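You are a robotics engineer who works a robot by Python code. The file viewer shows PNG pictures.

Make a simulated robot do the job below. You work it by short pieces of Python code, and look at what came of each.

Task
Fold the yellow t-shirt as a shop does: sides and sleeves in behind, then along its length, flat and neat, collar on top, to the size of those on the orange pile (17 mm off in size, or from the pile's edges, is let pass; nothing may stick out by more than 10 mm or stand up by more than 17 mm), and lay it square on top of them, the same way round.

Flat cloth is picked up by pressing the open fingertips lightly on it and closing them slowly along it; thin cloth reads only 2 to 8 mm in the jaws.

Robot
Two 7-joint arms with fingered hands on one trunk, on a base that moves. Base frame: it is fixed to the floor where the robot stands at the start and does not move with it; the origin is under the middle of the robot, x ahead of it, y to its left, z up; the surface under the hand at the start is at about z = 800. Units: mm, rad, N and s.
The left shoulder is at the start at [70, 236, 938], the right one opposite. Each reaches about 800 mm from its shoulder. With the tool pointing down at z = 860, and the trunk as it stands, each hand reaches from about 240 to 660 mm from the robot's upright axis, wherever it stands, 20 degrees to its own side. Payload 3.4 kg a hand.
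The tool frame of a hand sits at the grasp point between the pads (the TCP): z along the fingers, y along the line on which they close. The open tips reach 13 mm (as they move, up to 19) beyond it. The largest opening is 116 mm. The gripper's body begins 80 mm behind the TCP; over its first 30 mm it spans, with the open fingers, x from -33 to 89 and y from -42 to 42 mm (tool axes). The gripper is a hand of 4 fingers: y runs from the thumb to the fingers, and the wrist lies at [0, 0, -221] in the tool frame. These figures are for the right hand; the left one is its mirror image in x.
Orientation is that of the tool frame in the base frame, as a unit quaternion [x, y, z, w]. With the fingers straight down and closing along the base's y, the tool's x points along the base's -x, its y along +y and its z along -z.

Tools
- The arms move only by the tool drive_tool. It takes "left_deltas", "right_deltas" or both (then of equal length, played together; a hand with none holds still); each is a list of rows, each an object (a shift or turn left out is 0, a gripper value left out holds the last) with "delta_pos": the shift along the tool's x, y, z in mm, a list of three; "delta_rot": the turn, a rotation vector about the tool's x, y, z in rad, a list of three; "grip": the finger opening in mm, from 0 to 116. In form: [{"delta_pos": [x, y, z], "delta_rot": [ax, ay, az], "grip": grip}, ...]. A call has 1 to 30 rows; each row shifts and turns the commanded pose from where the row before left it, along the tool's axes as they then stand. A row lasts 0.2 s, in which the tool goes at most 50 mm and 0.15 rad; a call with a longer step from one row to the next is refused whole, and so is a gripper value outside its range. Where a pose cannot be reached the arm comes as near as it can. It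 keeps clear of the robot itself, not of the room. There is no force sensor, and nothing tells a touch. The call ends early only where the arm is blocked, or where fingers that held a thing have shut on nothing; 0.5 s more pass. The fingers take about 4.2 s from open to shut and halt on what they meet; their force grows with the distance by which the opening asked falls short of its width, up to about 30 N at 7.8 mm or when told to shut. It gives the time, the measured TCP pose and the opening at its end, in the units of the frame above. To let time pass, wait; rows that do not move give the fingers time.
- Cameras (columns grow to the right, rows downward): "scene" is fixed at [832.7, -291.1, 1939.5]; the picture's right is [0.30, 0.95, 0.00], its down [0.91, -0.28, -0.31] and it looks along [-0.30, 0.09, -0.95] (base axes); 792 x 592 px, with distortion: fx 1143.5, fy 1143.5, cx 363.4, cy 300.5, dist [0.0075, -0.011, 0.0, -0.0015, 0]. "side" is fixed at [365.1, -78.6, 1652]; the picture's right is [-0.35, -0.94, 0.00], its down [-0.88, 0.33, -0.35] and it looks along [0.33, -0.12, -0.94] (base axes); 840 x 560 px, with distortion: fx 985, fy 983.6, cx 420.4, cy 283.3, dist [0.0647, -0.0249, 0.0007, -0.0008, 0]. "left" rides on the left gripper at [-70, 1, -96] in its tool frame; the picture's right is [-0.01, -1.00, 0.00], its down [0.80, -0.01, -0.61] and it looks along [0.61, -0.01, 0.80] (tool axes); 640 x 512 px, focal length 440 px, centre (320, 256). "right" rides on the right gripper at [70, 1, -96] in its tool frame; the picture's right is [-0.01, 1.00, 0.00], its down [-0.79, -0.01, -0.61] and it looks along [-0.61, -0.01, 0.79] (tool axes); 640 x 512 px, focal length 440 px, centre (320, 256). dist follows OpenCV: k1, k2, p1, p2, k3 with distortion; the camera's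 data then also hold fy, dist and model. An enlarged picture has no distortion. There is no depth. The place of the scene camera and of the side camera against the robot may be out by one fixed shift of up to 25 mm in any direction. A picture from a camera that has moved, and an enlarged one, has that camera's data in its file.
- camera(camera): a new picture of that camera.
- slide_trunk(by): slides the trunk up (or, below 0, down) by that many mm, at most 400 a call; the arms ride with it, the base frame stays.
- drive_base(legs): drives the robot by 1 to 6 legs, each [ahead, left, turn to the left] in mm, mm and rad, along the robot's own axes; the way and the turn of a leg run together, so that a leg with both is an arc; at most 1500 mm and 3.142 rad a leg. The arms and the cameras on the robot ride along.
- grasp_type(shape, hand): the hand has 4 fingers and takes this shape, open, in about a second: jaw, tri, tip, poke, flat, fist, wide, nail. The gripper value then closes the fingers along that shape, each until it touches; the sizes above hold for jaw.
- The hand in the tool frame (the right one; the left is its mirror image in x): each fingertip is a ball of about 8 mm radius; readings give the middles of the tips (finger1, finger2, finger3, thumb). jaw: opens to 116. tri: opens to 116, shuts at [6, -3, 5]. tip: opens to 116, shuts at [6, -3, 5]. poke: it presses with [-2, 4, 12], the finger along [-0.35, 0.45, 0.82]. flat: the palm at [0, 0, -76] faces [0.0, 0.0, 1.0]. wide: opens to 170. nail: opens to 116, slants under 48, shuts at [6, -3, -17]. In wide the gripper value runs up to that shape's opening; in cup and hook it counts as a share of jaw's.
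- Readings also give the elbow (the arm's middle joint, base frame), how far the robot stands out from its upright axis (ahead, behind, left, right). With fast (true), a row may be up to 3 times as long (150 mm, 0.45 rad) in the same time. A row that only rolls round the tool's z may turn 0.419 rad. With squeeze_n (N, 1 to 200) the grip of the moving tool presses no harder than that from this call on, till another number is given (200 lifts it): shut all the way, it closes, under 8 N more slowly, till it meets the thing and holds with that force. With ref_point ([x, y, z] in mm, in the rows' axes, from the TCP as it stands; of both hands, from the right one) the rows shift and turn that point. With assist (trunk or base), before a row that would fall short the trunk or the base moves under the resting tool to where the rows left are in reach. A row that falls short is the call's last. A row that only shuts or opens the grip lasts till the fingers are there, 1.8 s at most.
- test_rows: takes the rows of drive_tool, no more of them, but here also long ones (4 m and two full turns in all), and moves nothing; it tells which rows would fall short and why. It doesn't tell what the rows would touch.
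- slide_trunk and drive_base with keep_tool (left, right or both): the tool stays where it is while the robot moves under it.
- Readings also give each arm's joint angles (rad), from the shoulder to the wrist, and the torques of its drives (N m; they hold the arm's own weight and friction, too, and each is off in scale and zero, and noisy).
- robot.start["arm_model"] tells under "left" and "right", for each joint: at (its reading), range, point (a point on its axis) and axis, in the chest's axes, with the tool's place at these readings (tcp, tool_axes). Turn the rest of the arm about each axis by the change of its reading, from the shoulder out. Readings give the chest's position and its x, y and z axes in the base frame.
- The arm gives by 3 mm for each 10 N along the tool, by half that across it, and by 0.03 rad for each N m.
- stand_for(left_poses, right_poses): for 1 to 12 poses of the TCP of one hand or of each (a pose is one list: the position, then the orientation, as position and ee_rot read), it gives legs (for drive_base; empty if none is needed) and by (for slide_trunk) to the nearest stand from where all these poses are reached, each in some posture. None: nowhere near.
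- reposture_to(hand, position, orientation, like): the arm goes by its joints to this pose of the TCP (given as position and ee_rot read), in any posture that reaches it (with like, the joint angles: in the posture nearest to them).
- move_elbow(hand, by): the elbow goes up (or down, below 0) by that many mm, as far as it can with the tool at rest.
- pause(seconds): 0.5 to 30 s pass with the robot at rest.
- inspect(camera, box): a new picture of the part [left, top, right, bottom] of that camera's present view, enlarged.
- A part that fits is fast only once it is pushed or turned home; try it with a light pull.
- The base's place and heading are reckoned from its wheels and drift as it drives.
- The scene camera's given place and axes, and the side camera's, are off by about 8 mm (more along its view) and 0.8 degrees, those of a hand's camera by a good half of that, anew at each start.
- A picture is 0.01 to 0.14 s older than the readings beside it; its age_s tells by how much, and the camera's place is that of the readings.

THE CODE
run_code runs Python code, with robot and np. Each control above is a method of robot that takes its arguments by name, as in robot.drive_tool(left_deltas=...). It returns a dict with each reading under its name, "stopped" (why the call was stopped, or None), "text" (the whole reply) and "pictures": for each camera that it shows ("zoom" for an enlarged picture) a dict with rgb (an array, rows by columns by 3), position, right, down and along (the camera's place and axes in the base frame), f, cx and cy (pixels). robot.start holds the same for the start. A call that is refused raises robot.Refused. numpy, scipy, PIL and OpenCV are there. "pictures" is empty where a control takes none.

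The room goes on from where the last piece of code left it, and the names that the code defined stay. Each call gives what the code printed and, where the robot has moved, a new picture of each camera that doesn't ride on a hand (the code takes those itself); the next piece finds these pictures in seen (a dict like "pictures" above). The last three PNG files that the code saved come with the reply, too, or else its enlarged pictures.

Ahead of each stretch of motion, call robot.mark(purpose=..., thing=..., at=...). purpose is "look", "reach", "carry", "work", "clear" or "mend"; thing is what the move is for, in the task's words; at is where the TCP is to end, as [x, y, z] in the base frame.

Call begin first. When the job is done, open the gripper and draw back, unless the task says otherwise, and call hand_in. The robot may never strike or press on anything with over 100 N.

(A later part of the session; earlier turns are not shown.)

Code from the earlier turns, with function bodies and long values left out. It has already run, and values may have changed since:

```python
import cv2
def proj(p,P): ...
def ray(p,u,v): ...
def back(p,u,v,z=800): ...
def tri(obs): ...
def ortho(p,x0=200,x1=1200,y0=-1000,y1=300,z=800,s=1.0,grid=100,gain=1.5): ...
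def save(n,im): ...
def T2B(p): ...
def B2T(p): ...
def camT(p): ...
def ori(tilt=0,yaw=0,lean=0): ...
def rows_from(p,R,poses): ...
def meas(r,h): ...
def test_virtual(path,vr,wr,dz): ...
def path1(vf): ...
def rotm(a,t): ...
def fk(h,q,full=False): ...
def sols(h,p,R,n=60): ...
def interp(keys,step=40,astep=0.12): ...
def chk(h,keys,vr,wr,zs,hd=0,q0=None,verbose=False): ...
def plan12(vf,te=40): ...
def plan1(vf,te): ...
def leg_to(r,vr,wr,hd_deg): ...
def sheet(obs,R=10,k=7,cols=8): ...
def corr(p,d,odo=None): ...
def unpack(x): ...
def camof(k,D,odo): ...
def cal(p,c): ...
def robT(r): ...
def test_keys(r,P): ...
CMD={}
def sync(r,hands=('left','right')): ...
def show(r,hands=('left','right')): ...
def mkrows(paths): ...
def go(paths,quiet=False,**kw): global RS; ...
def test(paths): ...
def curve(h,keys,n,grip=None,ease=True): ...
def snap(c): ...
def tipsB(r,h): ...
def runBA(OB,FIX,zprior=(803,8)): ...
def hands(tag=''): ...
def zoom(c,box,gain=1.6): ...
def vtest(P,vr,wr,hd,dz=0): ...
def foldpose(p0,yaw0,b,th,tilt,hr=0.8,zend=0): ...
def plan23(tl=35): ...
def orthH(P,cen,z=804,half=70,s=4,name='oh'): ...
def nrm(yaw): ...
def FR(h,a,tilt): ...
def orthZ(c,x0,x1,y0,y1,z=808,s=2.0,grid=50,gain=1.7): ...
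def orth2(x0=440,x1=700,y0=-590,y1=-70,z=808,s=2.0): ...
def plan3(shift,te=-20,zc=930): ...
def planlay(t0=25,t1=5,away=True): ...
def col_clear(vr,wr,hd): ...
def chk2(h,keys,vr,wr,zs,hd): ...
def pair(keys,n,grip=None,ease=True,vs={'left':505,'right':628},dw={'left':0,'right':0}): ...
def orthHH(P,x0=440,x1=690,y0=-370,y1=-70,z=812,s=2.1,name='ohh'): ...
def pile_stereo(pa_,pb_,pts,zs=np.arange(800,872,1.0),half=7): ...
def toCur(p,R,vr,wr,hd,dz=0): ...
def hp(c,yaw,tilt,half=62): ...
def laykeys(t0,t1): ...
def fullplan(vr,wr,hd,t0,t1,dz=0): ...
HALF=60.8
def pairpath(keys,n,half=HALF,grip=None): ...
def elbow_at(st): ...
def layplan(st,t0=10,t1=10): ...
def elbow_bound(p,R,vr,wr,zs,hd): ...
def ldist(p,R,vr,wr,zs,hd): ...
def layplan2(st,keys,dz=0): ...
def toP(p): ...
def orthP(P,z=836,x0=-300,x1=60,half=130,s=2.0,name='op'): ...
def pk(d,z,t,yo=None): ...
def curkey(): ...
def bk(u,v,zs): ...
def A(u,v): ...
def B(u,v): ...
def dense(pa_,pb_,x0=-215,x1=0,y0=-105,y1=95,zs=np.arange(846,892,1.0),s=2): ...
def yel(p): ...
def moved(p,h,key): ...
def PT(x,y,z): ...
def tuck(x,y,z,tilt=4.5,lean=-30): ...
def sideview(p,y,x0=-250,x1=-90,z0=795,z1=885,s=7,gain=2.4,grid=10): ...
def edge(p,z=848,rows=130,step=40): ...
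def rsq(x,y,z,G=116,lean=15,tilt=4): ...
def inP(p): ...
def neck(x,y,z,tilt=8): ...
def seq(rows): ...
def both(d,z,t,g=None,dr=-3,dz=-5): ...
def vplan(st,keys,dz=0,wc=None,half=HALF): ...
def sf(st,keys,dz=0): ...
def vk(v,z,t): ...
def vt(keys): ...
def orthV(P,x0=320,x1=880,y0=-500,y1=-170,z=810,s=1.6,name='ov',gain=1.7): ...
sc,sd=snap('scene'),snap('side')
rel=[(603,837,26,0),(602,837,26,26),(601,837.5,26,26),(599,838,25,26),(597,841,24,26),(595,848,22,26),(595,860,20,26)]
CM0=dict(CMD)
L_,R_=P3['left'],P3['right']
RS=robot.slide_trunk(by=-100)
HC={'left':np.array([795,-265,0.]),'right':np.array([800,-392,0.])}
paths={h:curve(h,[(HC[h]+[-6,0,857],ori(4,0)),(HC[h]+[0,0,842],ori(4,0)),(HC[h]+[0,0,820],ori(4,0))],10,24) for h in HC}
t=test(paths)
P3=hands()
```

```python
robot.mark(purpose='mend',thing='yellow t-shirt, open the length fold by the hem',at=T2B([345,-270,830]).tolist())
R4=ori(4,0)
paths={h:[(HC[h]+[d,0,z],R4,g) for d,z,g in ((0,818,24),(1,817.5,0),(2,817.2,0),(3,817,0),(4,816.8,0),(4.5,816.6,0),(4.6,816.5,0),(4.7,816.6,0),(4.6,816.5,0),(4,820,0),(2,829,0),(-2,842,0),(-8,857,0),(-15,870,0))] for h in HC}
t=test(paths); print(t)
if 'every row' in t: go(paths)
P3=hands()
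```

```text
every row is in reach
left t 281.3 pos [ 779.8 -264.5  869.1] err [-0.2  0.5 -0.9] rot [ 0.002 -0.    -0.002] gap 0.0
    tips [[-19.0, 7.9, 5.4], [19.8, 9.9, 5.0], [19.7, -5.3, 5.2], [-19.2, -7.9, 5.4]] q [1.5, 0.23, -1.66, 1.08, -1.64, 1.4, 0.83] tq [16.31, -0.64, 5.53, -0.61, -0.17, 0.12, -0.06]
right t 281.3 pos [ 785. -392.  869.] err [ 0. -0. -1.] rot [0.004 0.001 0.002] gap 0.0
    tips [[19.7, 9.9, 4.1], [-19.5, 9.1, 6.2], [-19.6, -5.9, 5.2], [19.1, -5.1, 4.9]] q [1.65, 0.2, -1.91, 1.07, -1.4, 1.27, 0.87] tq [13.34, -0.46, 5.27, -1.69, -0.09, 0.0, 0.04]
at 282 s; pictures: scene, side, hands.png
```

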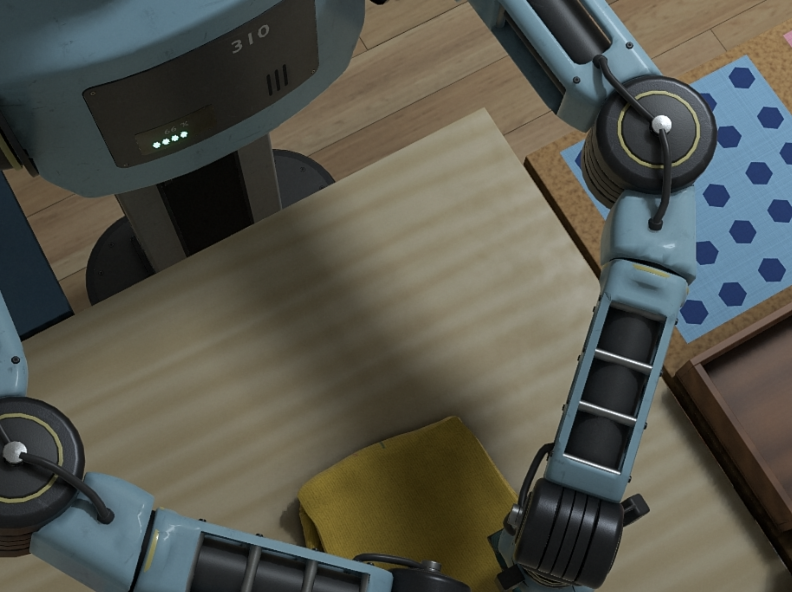

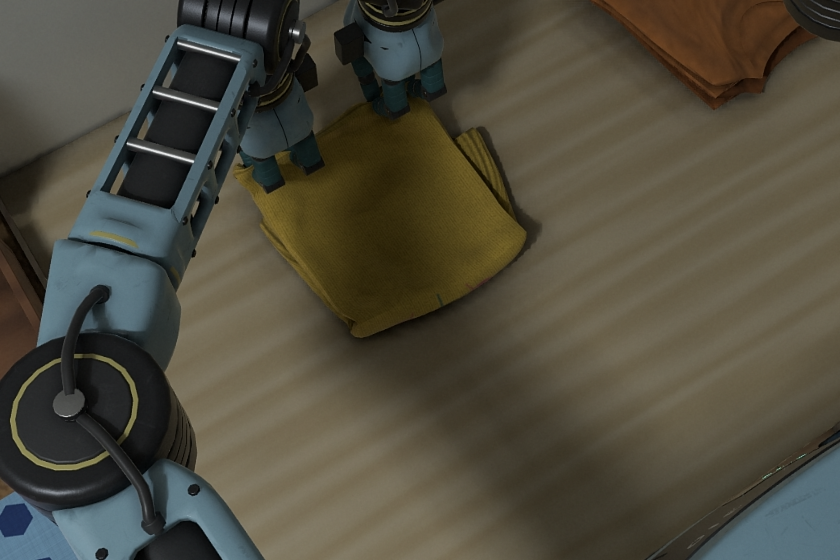

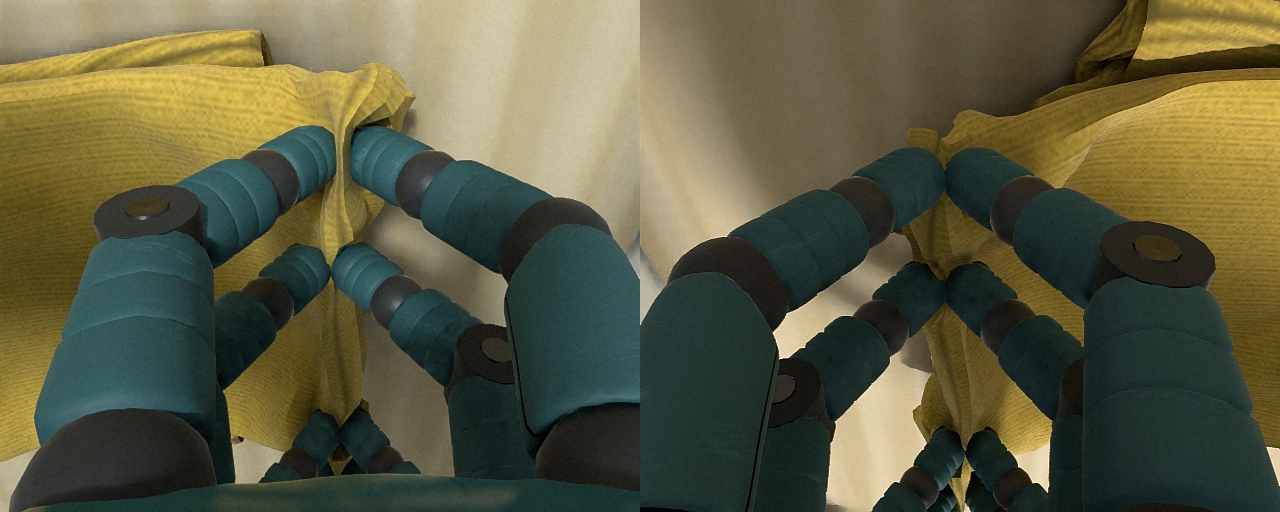

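```python
def vpair(keys,n,grip=None,ws=None,ease=True):
    ws=ws or {h:CMD[h][0][1] for h in ('left','right')}
    return {h:curve(h,[([v,ws[h]+(0 if len(r)<1 else r[0][h]),z],ori(t,0)) for v,z,t,*r in keys],n,grip,ease) for h in ('left','right')}
WS={'left':-270,'right':-397}
paths=vpair([(745,935,2),(690,990,0),(660,1002,0)],9,ws=WS)
t=test(paths); print(t)
if 'every row' in t:
    go(paths,quiet=True)
    RS=robot.drive_base(legs=[[-60,0,0]]); print(RS['stopped'],robT(RS)); sync(RS)
    paths=vpair([(520,975,0),(440,912,3),(390,858,5),(362,830,6)],16,ws={'left':-274,'right':-401})
    t=test(paths); print(t)
    if 'every row' in t: go(paths)
P3=hands(); orthV([snap('side'),snap('scene')],x0=290,x1=830,s=1.6)
```

```text
every row is in reach
None (np.float64(141.38880280857856), np.float64(-345.75675906677066), 1147.9, np.float64(1.508282862652838))
every row is in reach
left t 291.2 pos [ 361.8 -274.2  829.9] err [-0.2 -0.2 -0.1] rot [-0.    -0.003  0.001] gap 0.0
    tips [[-19.0, 7.9, 5.4], [19.8, 9.9, 5.0], [19.7, -5.3, 5.2], [-19.2, -7.9, 5.4]] q [1.43, 0.48, -1.92, 2.51, -2.08, 1.49, 2.06] tq [8.33, -0.4, 3.87, 2.02, -0.21, 0.21, 0.07]
right t 291.2 pos [ 361.4 -401.5  830. ] err [-0.6 -0.5  0. ] rot [ 0.004 -0.002  0.001] gap 0.0
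    tips [[19.7, 9.9, 4.1], [-19.5, 9.1, 6.2], [-19.6, -5.9, 5.2], [19.1, -5.1, 4.9]] q [1.78, 0.31, -2.12, 2.52, -1.96, 1.2, 2.28] tq [7.72, 0.44, 4.09, 0.81, -0.13, -0.04, 0.02]
at 292 s; pictures: scene, side, hands.png, ov.png
```

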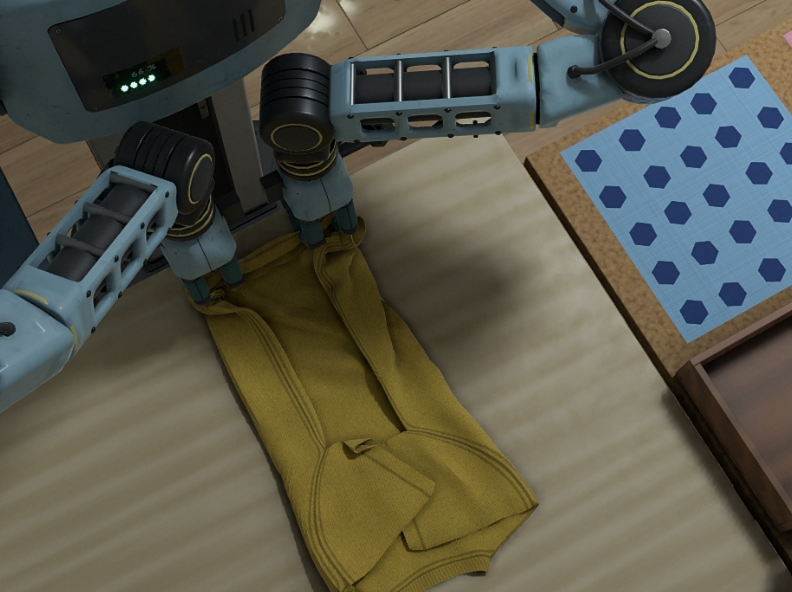

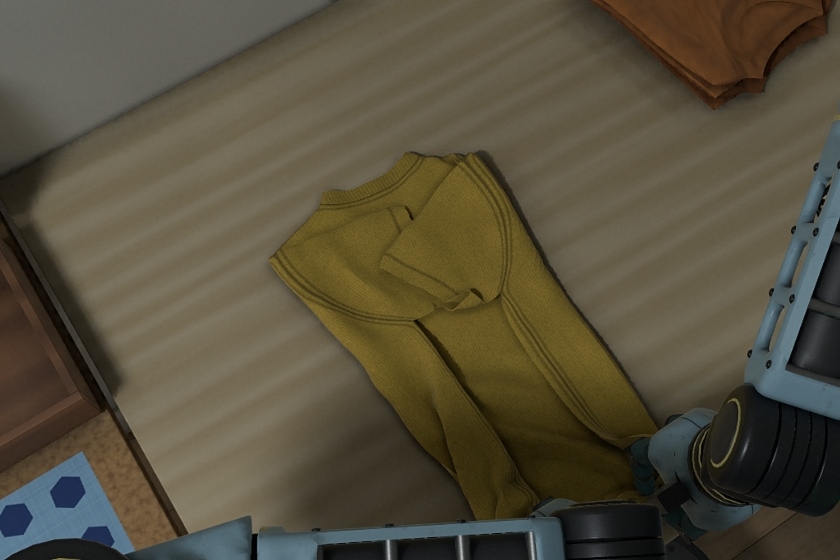

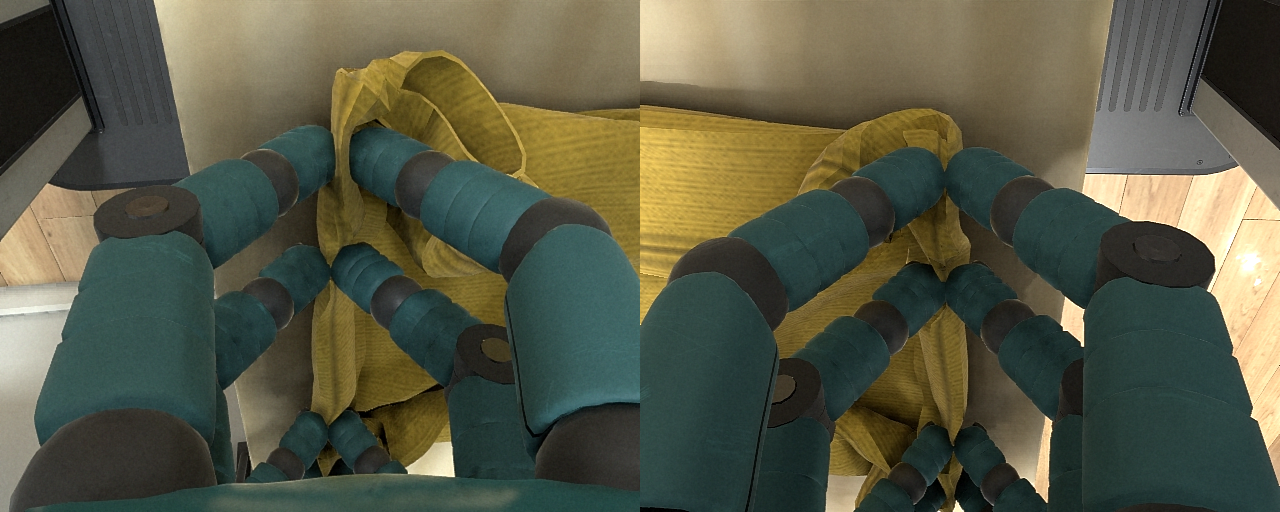

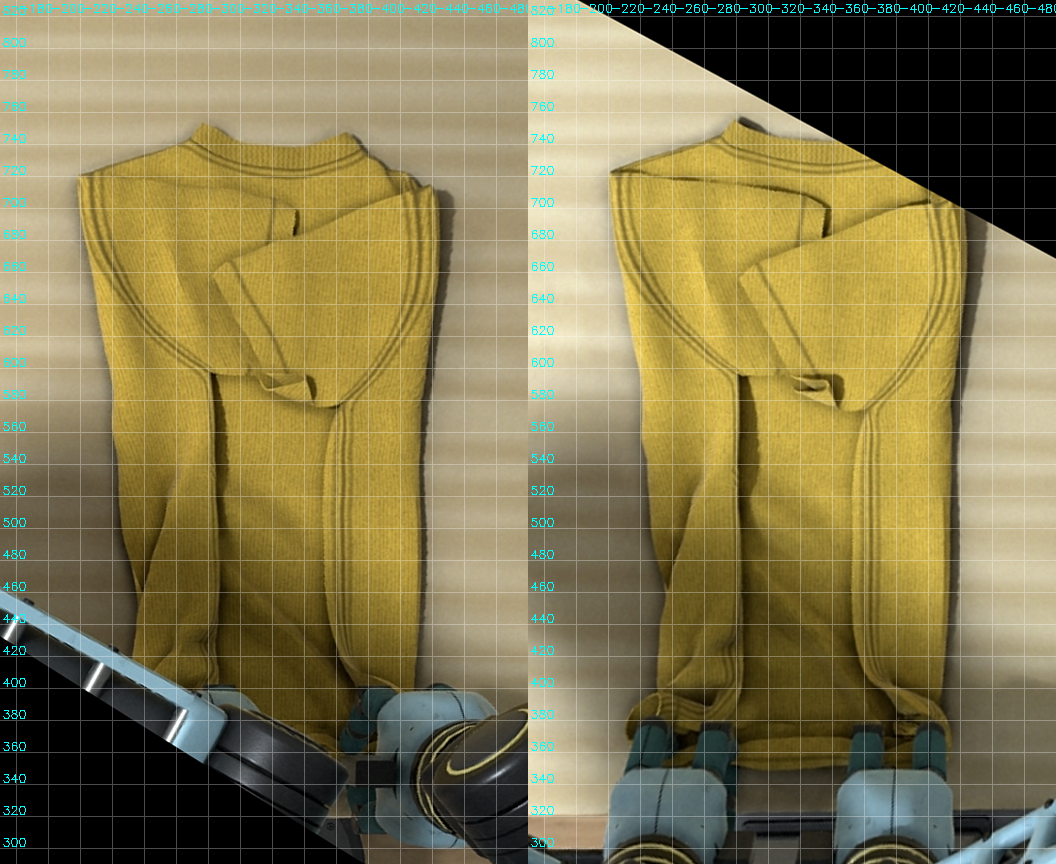

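```python
robot.mark(purpose='mend',thing='yellow t-shirt, let go of the hem and brush its end flat',at=T2B([318,-274,850]).tolist())
rel=[(358,828,4,0),(355,827,2,0),(354,827,1,26),(353,827,0,26),(351,827,-1,26),(348,827,-2,26),(343,827,-3,26),(336,827,-5,26),(328,827,-7,26),(320,828,-9,26),(314,832,-10,26),(312,842,-10,26),(316,858,-10,26),(326,875,-8,26)]
paths={h:[([v,w,z],ori(t,0),g) for v,z,t,g in rel] for h,w in (('left',-274),('right',-401))}
t=test(paths); print(t)
if 'every row' in t: go(paths)
P3=hands(); orthV([snap('side'),snap('scene')],x0=270,x1=830,s=1.6)
```

```text
left hand would fall short: row 14 (row 14: joint 4 at its end (1 is at the shoulder); short by 10.0 mm and 0.017 rad; the last pose is in reach with the trunk moved by 50.0 mm; with assist the robot looks for a place from which the rows are in reach)
right hand would fall short: row 14 (row 14: joint 4 at its end (1 is at the shoulder); short by 10.0 mm and 0.017 rad; the last pose is in reach with the trunk moved by 50.0 mm; with assist the robot looks for a place from which the rows are in reach)
at 292 s; pictures: scene, side, hands.png, ov.png
```

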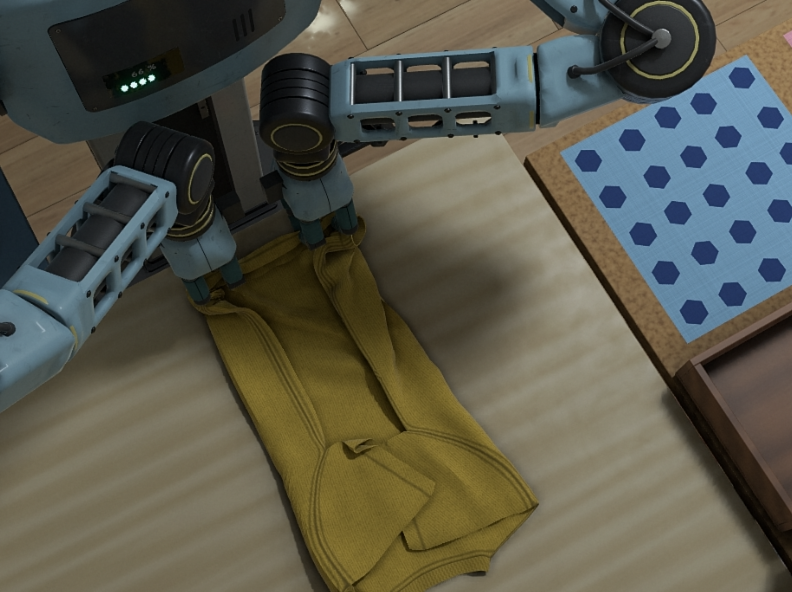

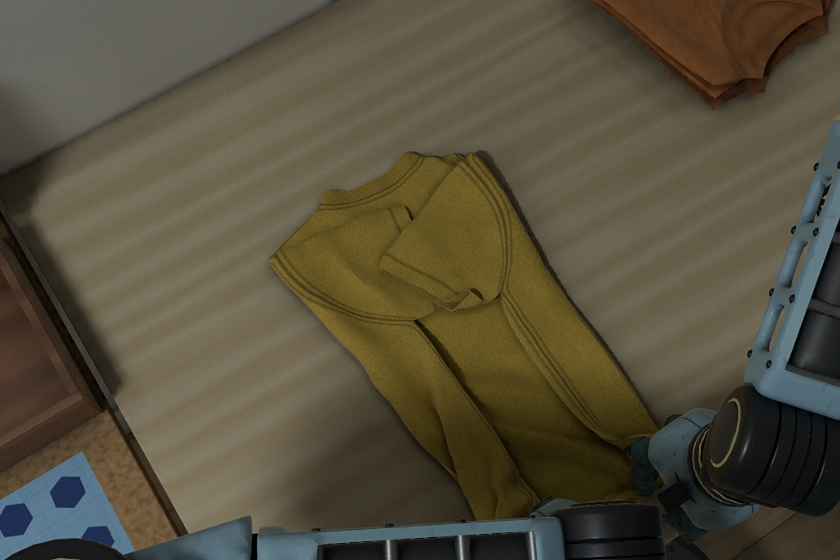

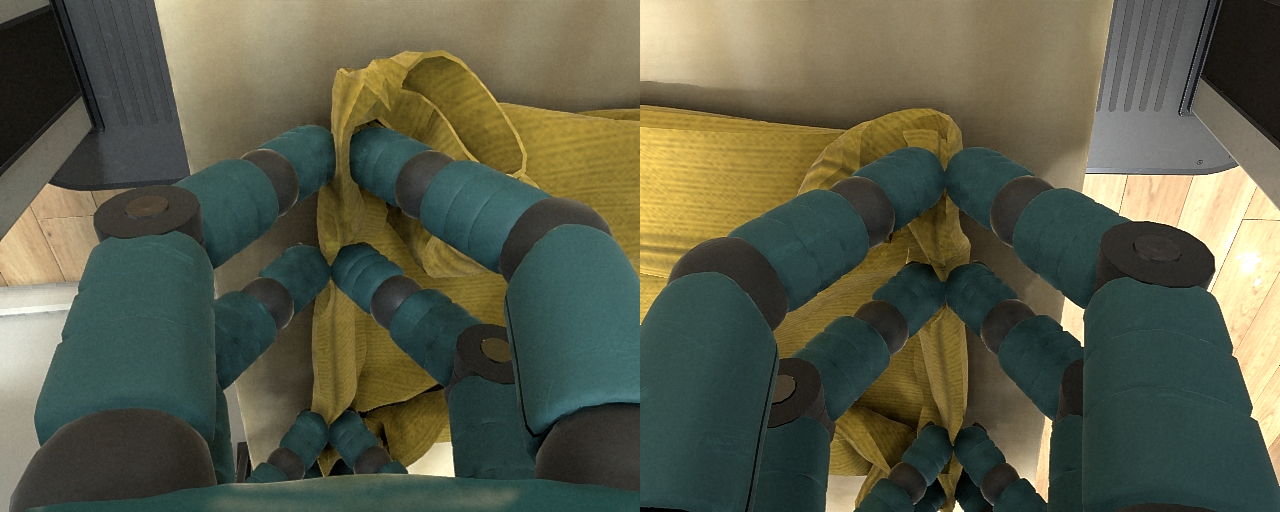

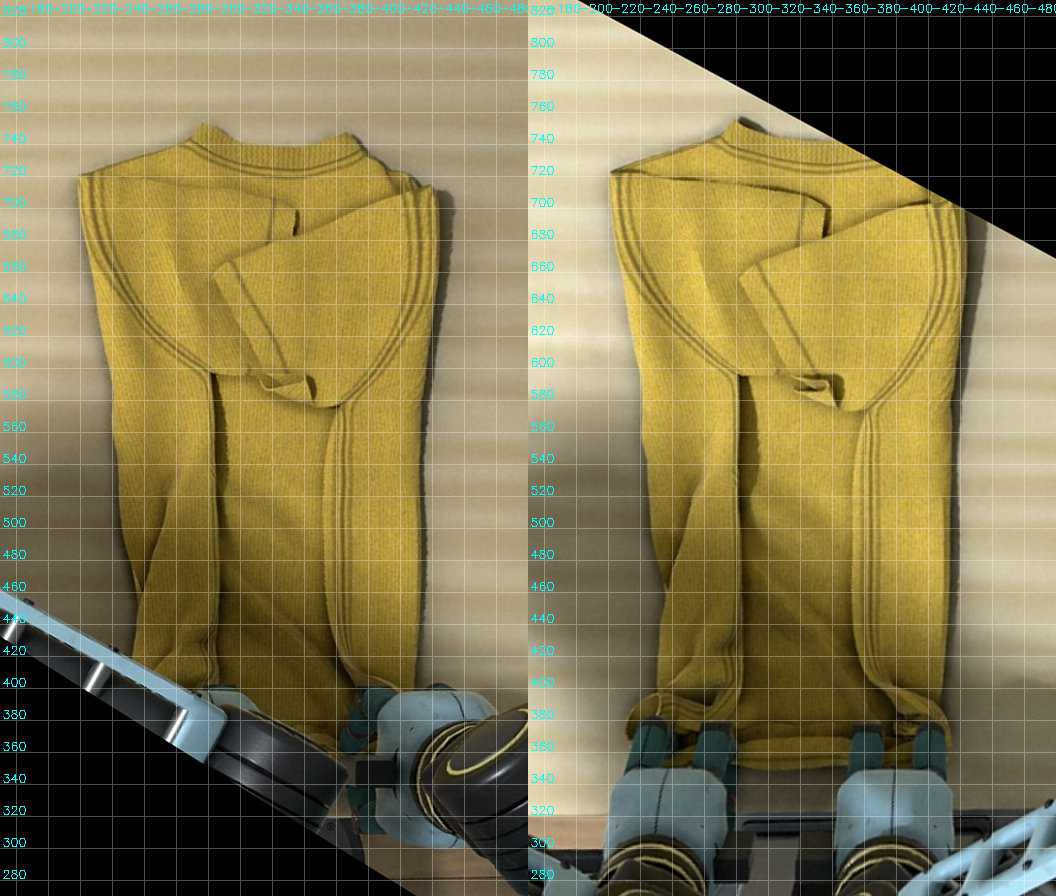

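```python
rel=[(358,828,4,0),(355,827,2,0),(354,827,1,26),(353,827,0,26),(351,827,-1,26),(348,826,-2,26),(343,826,-3,26),(336,826,-5,26),(328,826,-7,26),(320,827,-9,26),(313,830,-11,26),(311,839,-12,26),(320,853,-12,26),(345,868,-11,26),(385,880,-8,26)]
paths={h:[([v,w,z],ori(t,0),g) for v,z,t,g in rel] for h,w in (('left',-274),('right',-401))}
t=test(paths); print(t)
if 'every row' in t: go(paths)
P3=hands(); orthV([snap('side'),snap('scene')],x0=270,x1=830,s=1.6)
```

```text
every row is in reach
left t 295.3 pos [ 383.6 -273.9  880.2] err [-1.4  0.1  0.2] rot [-0.001 -0.001 -0.   ] gap 25.1
    tips [[-19.0, 21.4, 4.8], [19.1, 21.1, 5.2], [17.6, -21.4, 3.8], [-19.0, -20.6, 5.2]] q [1.49, 0.59, -1.69, 2.37, -1.6, 1.48, 1.75] tq [10.18, -1.11, 4.41, 1.23, 0.0, 0.1, 0.03]
right t 295.3 pos [ 384.3 -401.4  879.9] err [-0.7 -0.4 -0.1] rot [0.001 0.003 0.001] gap 27.4
    tips [[18.4, 22.4, 4.7], [-19.3, 20.7, 4.1], [-18.5, -21.9, 3.6], [19.0, -20.7, 5.1]] q [1.83, 0.52, -1.96, 2.38, -1.46, 1.2, 1.8] tq [8.51, -0.56, 4.73, -0.22, -0.05, -0.15, 0.12]
at 295 s; pictures: scene, side, hands.png, ov.png
```

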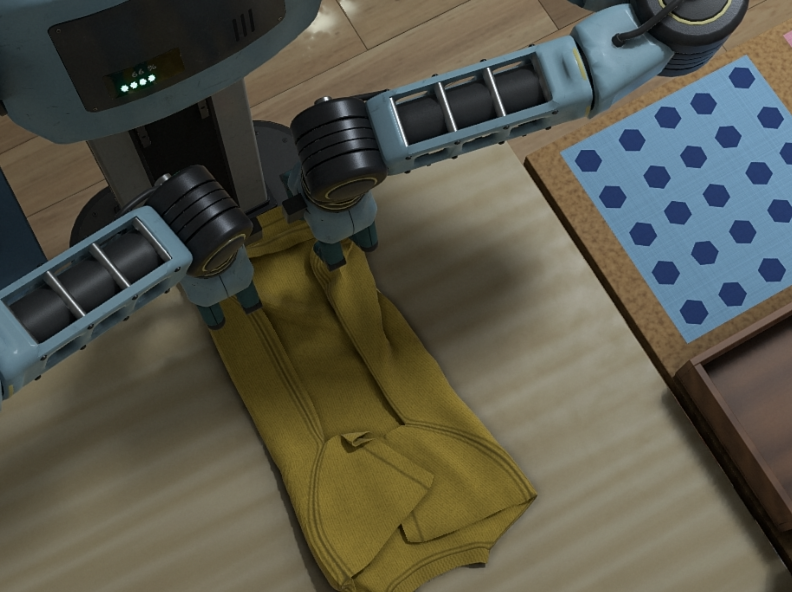

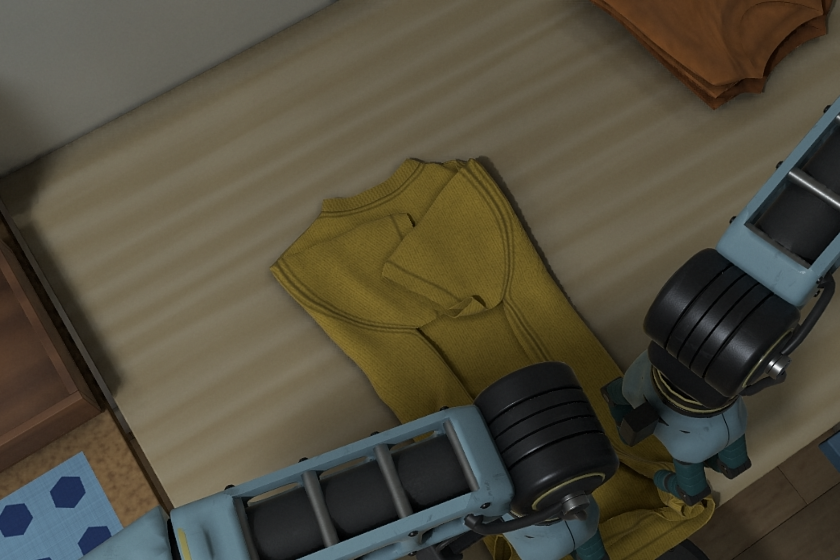

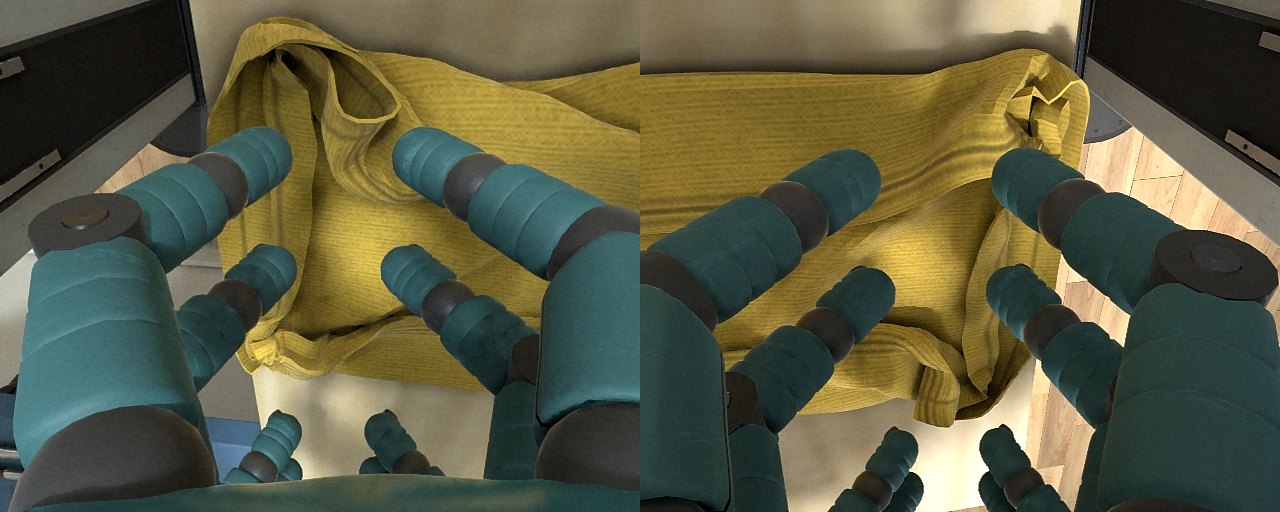

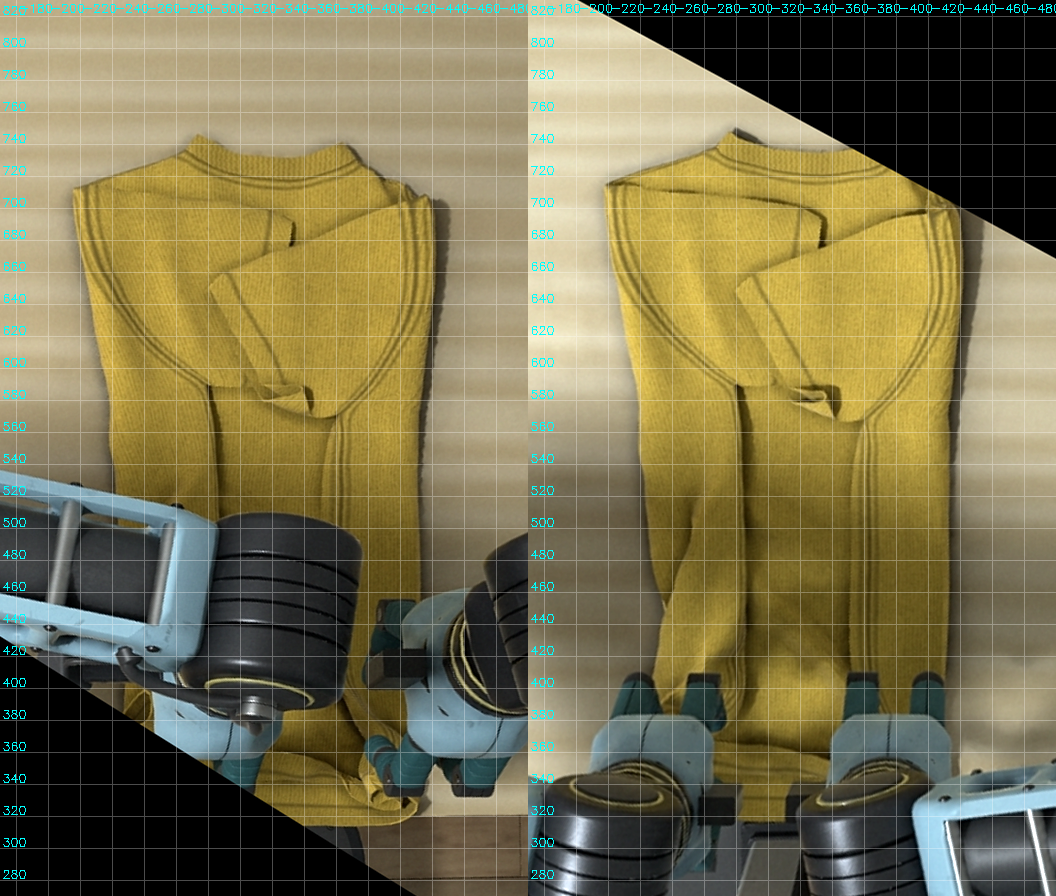

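```python
L_,R_=P3['left'],P3['right']
zl,il=zoom('left',[190,0,510,240],1.5); zr,ir=zoom('right',[170,30,490,270],1.6); save('zz',np.hstack([il,ir]))
save('oh',np.hstack([ortho(p,x0=290,x1=480,y0=-450,y1=-190,z=812,s=2.6,grid=20,gain=1.4) for p in (L_,R_)]))
for nm,a_,b_ in (('left loop top',(370,121),(285,422)),('left seam bend',(375,200),(285,328)),('right corner',(262,350),(392,100)),('right seam',(385,322),(265,203)),('hem edge mid',(302,290),(325,290))):
    p,e=tri([(L_,*a_),(R_,*b_)]); print(nm,p.round(0),round(e[0],1))
```

```text
left loop top [ 391. -258.  841.] 1.9
left seam bend [ 390. -302.  815.] 2.6
right corner [ 337. -415.  808.] 3.0
right seam [ 398. -377.  813.] 6.3
hem edge mid [ 366. -341.  832.] 3.0
at 295 s; pictures: zz.png, oh.png
```

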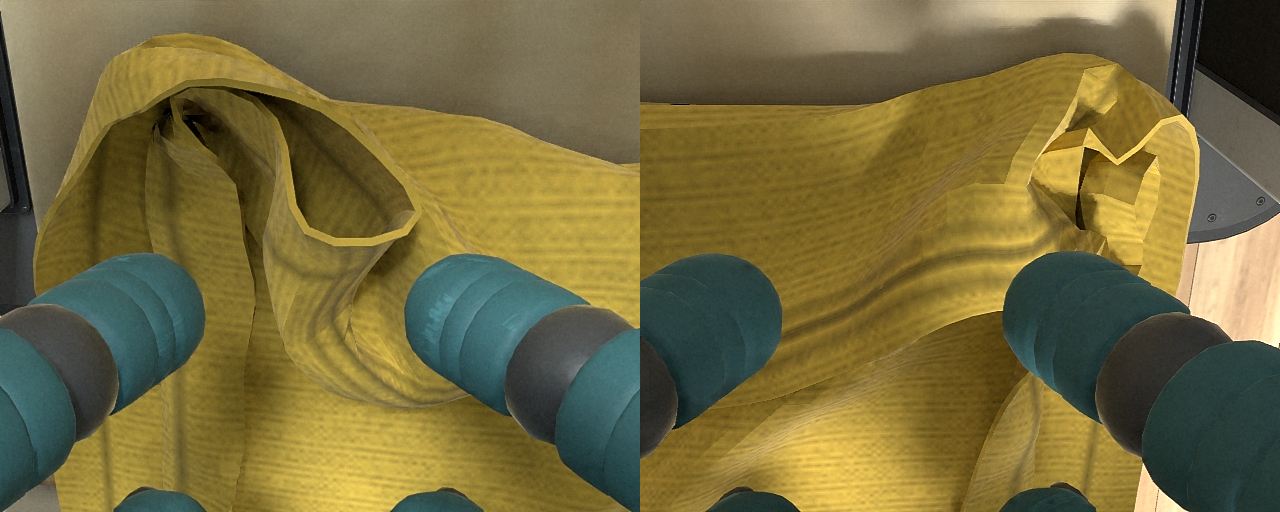

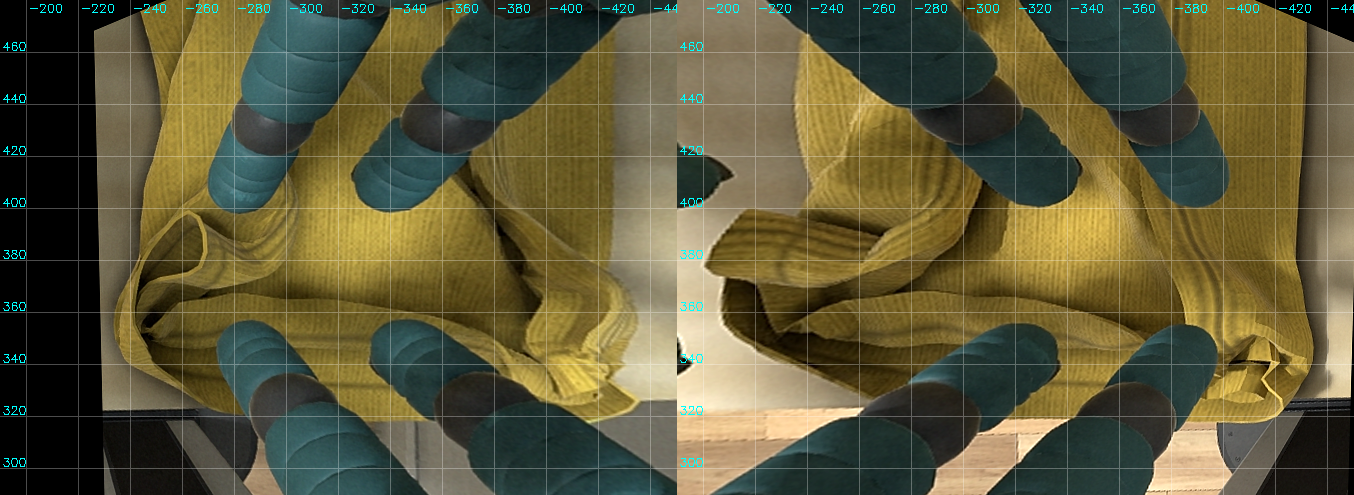

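```python
SG={'left':-1,'right':1}
def outer(h,v,w,z,lean=12,tilt=0,yaw=0):
    """the middle of the hand's outer fingertip pair at this place; lean > 0 puts the wrist outward"""
    R=ori(tilt,yaw,SG[h]*lean); return (np.array([v,w,z],float)-R@[SG[h]*19,0,5],R)
FP={'left':(386,-257,830),'right':(373,-392,815)}
robot.mark(purpose='mend',thing='yellow t-shirt, take the hem ends of both side flaps',at=T2B(outer('left',*FP['left'])[0]).tolist())
paths={h:curve(h,[outer(h,FP[h][0],FP[h][1],858,10,-3),outer(h,*FP[h],12,-2)],9,26) for h in FP}
t=test(paths); print(t)
if 'every row' in t: go(paths)
P3=hands()
```

```text
every row is in reach
left t 297.6 pos [ 385.2 -274.2  838.5] err [-1.1  0.4 -0.3] rot [-0.002  0.003 -0.002] gap 25.1
    tips [[-19.0, 21.4, 4.8], [19.1, 21.1, 5.2], [17.6, -21.4, 3.8], [-19.0, -20.6, 5.2]] q [1.36, 0.79, -1.8, 2.48, -1.95, 1.25, 1.71] tq [7.84, 0.16, 4.22, 2.38, -0.18, -0.09, 0.02]
right t 297.6 pos [ 372.9 -374.5  823.9] err [-0.4 -0.1  0.1] rot [-0.     0.002  0.004] gap 27.2
    tips [[18.4, 22.4, 4.7], [-19.3, 20.7, 4.1], [-18.5, -21.9, 3.6], [19.0, -20.7, 5.1]] q [1.71, 0.5, -2.13, 2.45, -1.96, 0.96, 2.04] tq [7.39, -0.03, 4.26, 1.19, -0.16, -0.13, 0.09]
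at 298 s; pictures: scene, side, hands.png
```

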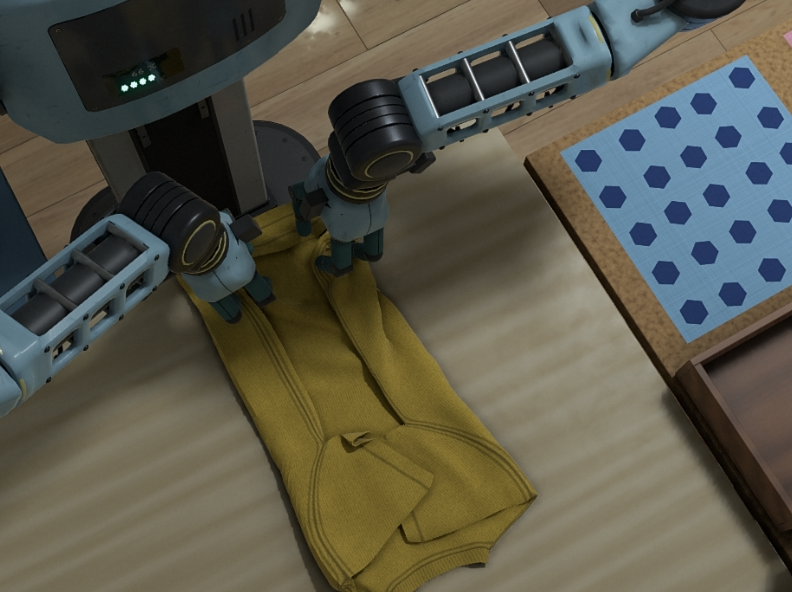

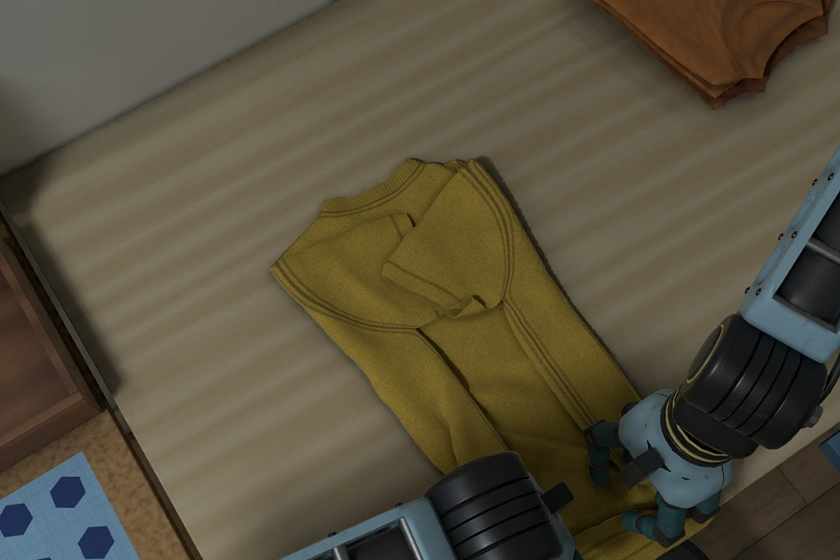

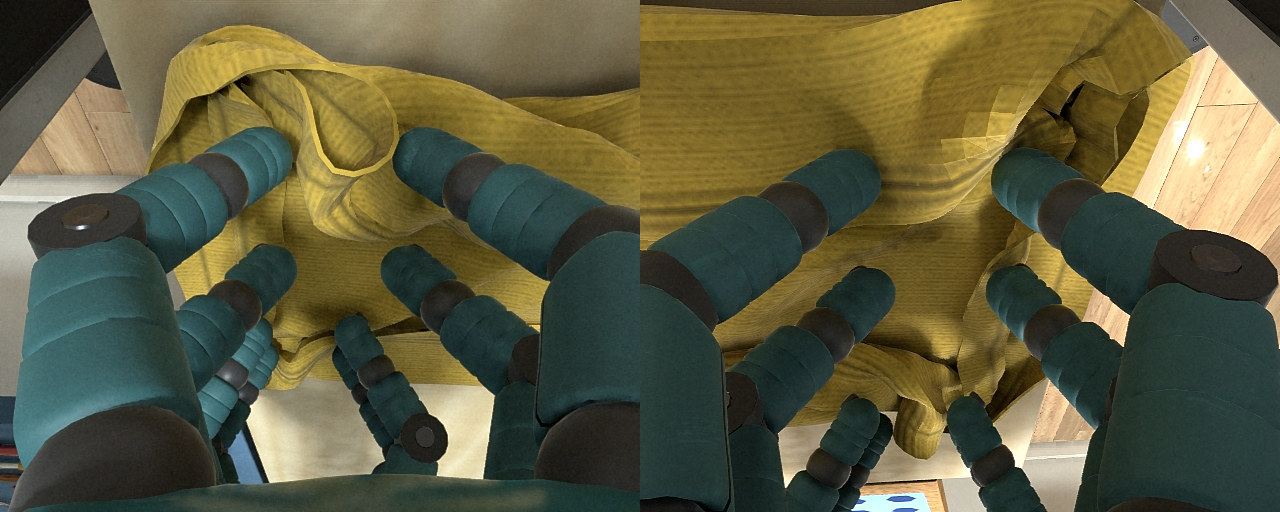

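```python
rows={'left':[(386,-260,830,0)]+[(386,-261,829.5+0.05*(i%2),0) for i in range(7)]+[(384,-260,835,0),(378,-256,845,0),(368,-250,855,0)],
      'right':[(373,-393,814,0)]+[(373,-393,813.5+0.05*(i%2),0) for i in range(7)]+[(373,-395,820,0),(372,-400,833,0),(370,-408,846,0)]}
paths={h:[outer(h,v,w,z,12,-2)+(g,) for v,w,z,g in rows[h]] for h in rows}
t=test(paths); print(t)
if 'every row' in t: go(paths)
P3=hands()
```

```text
left hand would fall short: row 10, 11 (row 10: joint 4 at its end (1 is at the shoulder); short by 6.0 mm and 0.0 rad; the last pose is in reach with the trunk moved by 50.0 mm; with assist the robot looks for a place from which the rows are in reach)
right hand would fall short: row 11 (row 11: joint 4 at its end (1 is at the shoulder); short by 10.0 mm and 0.0 rad; the last pose is in reach with the trunk moved by 50.0 mm; with assist the robot looks for a place from which the rows are in reach)
at 298 s; pictures: scene, side, hands.png
```

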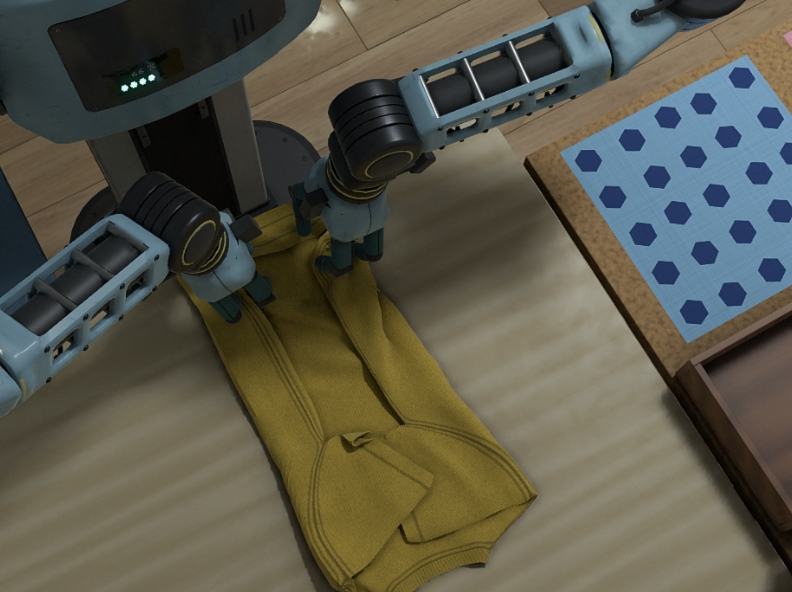

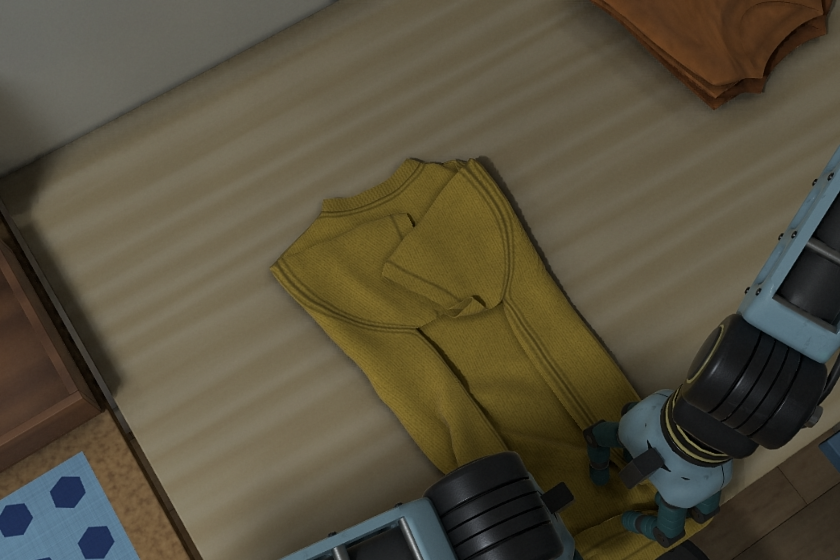

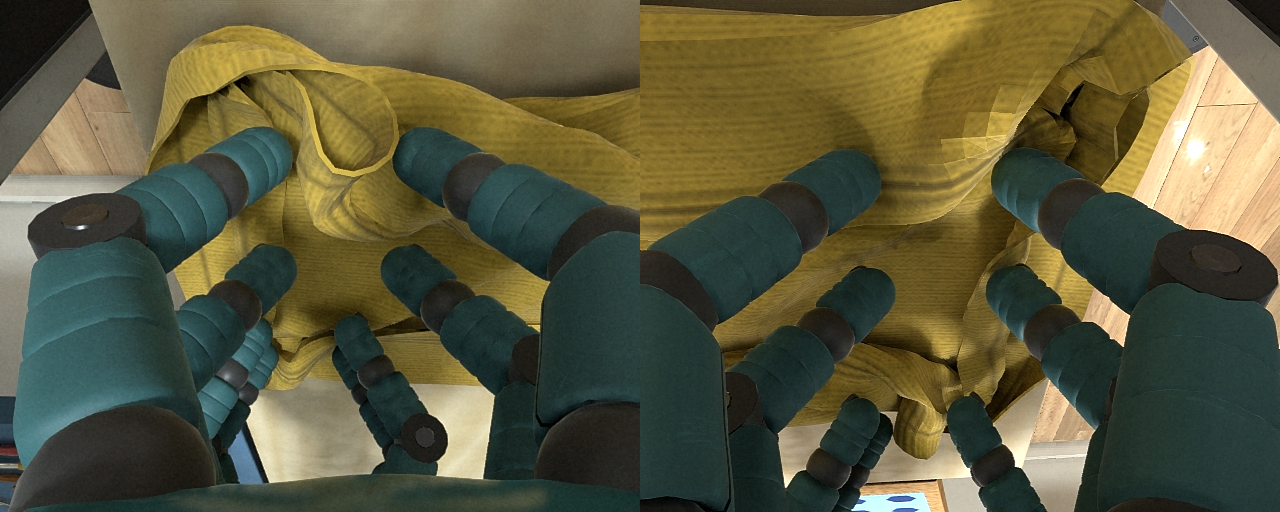

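```python
p1={h:v[:8] for h,v in paths.items()}
go(p1)
RS=robot.slide_trunk(by=95,keep_tool='both'); print(RS['stopped'],robT(RS)); show(RS); sync(RS)
p2={h:v[8:] for h,v in paths.items()}
t=test(p2); print(t)
if 'every row' in t: go(p2)
P3=hands()
```

```text
left t 300.1 pos [ 384.8 -278.   838.2] err [-1.5  0.6 -0.1] rot [-0.     0.002 -0.002] gap 0.0
    tips [[-18.1, 8.4, 5.9], [19.1, 3.8, 4.9], [19.0, -5.3, 4.0], [-18.3, -5.9, 6.9]] q [1.36, 0.77, -1.79, 2.48, -1.95, 1.25, 1.72] tq [8.65, -0.48, 4.2, 2.24, -0.08, -0.11, 0.03]
right t 300.1 pos [ 373.  -375.7  823. ] err [-0.3 -0.2  0.7] rot [0.001 0.001 0.004] gap 0.0
    tips [[19.6, 8.0, 5.7], [-18.9, 4.0, 6.0], [-19.2, -5.4, 4.9], [18.5, -8.2, 5.5]] q [1.71, 0.51, -2.13, 2.45, -1.96, 0.96, 2.04] tq [7.14, -0.14, 4.3, 1.08, 0.0, -0.28, 0.08]
None (np.float64(141.38880280857856), np.float64(-345.75675906677066), 1243.5, np.float64(1.508282862652838))
left t 302.4 pos [ 385.  -278.2  837.9] err [-1.3  0.3 -0.4] rot [-0.002  0.003 -0.002] gap 0.0
    tips [[-18.1, 8.4, 5.9], [19.1, 3.8, 4.9], [19.0, -5.3, 4.0], [-18.3, -5.9, 6.9]] q [1.19, 0.71, -1.97, 2.28, -2.22, 1.1, 1.69] tq [9.14, -0.12, 4.6, 3.51, 0.0, 0.0, -0.04]
right t 302.4 pos [ 373.  -375.6  822.1] err [-0.4 -0.1 -0.2] rot [-0.002  0.001  0.006] gap 0.0
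    tips [[19.0, 7.3, 5.3], [-18.9, 4.0, 6.0], [-19.2, -5.4, 4.9], [18.8, -7.9, 4.8]] q [1.47, 0.42, -2.28, 2.24, -2.25, 0.87, 2.09] tq [7.35, 0.21, 3.27, 2.06, 0.1, -0.09, 0.11]
every row is in reach
left t 303.6 pos [ 368.  -268.1  864.3] err [-0.3 -0.5  0.5] rot [ 0.001 -0.01  -0.001] gap 0.0
    tips [[-18.1, 8.4, 5.9], [19.1, 3.8, 4.9], [19.0, -5.3, 4.0], [-18.3, -5.9, 6.9]] q [1.22, 0.78, -1.96, 2.41, -2.24, 1.16, 1.74] tq [7.45, -0.51, 3.94, 3.43, -0.05, 0.0, -0.02]
right t 303.6 pos [ 369.6 -391.   855.1] err [-0.7 -0.6  0.3] rot [ 0.006 -0.002 -0.003] gap 0.0
    tips [[19.0, 7.3, 5.3], [-18.9, 4.0, 6.0], [-19.2, -5.4, 4.9], [18.8, -7.9, 4.8]] q [1.55, 0.52, -2.27, 2.37, -2.22, 0.91, 2.07] tq [8.09, -0.29, 4.38, 1.75, 0.0, -0.27, 0.03]
at 304 s; pictures: scene, side, hands.png
```

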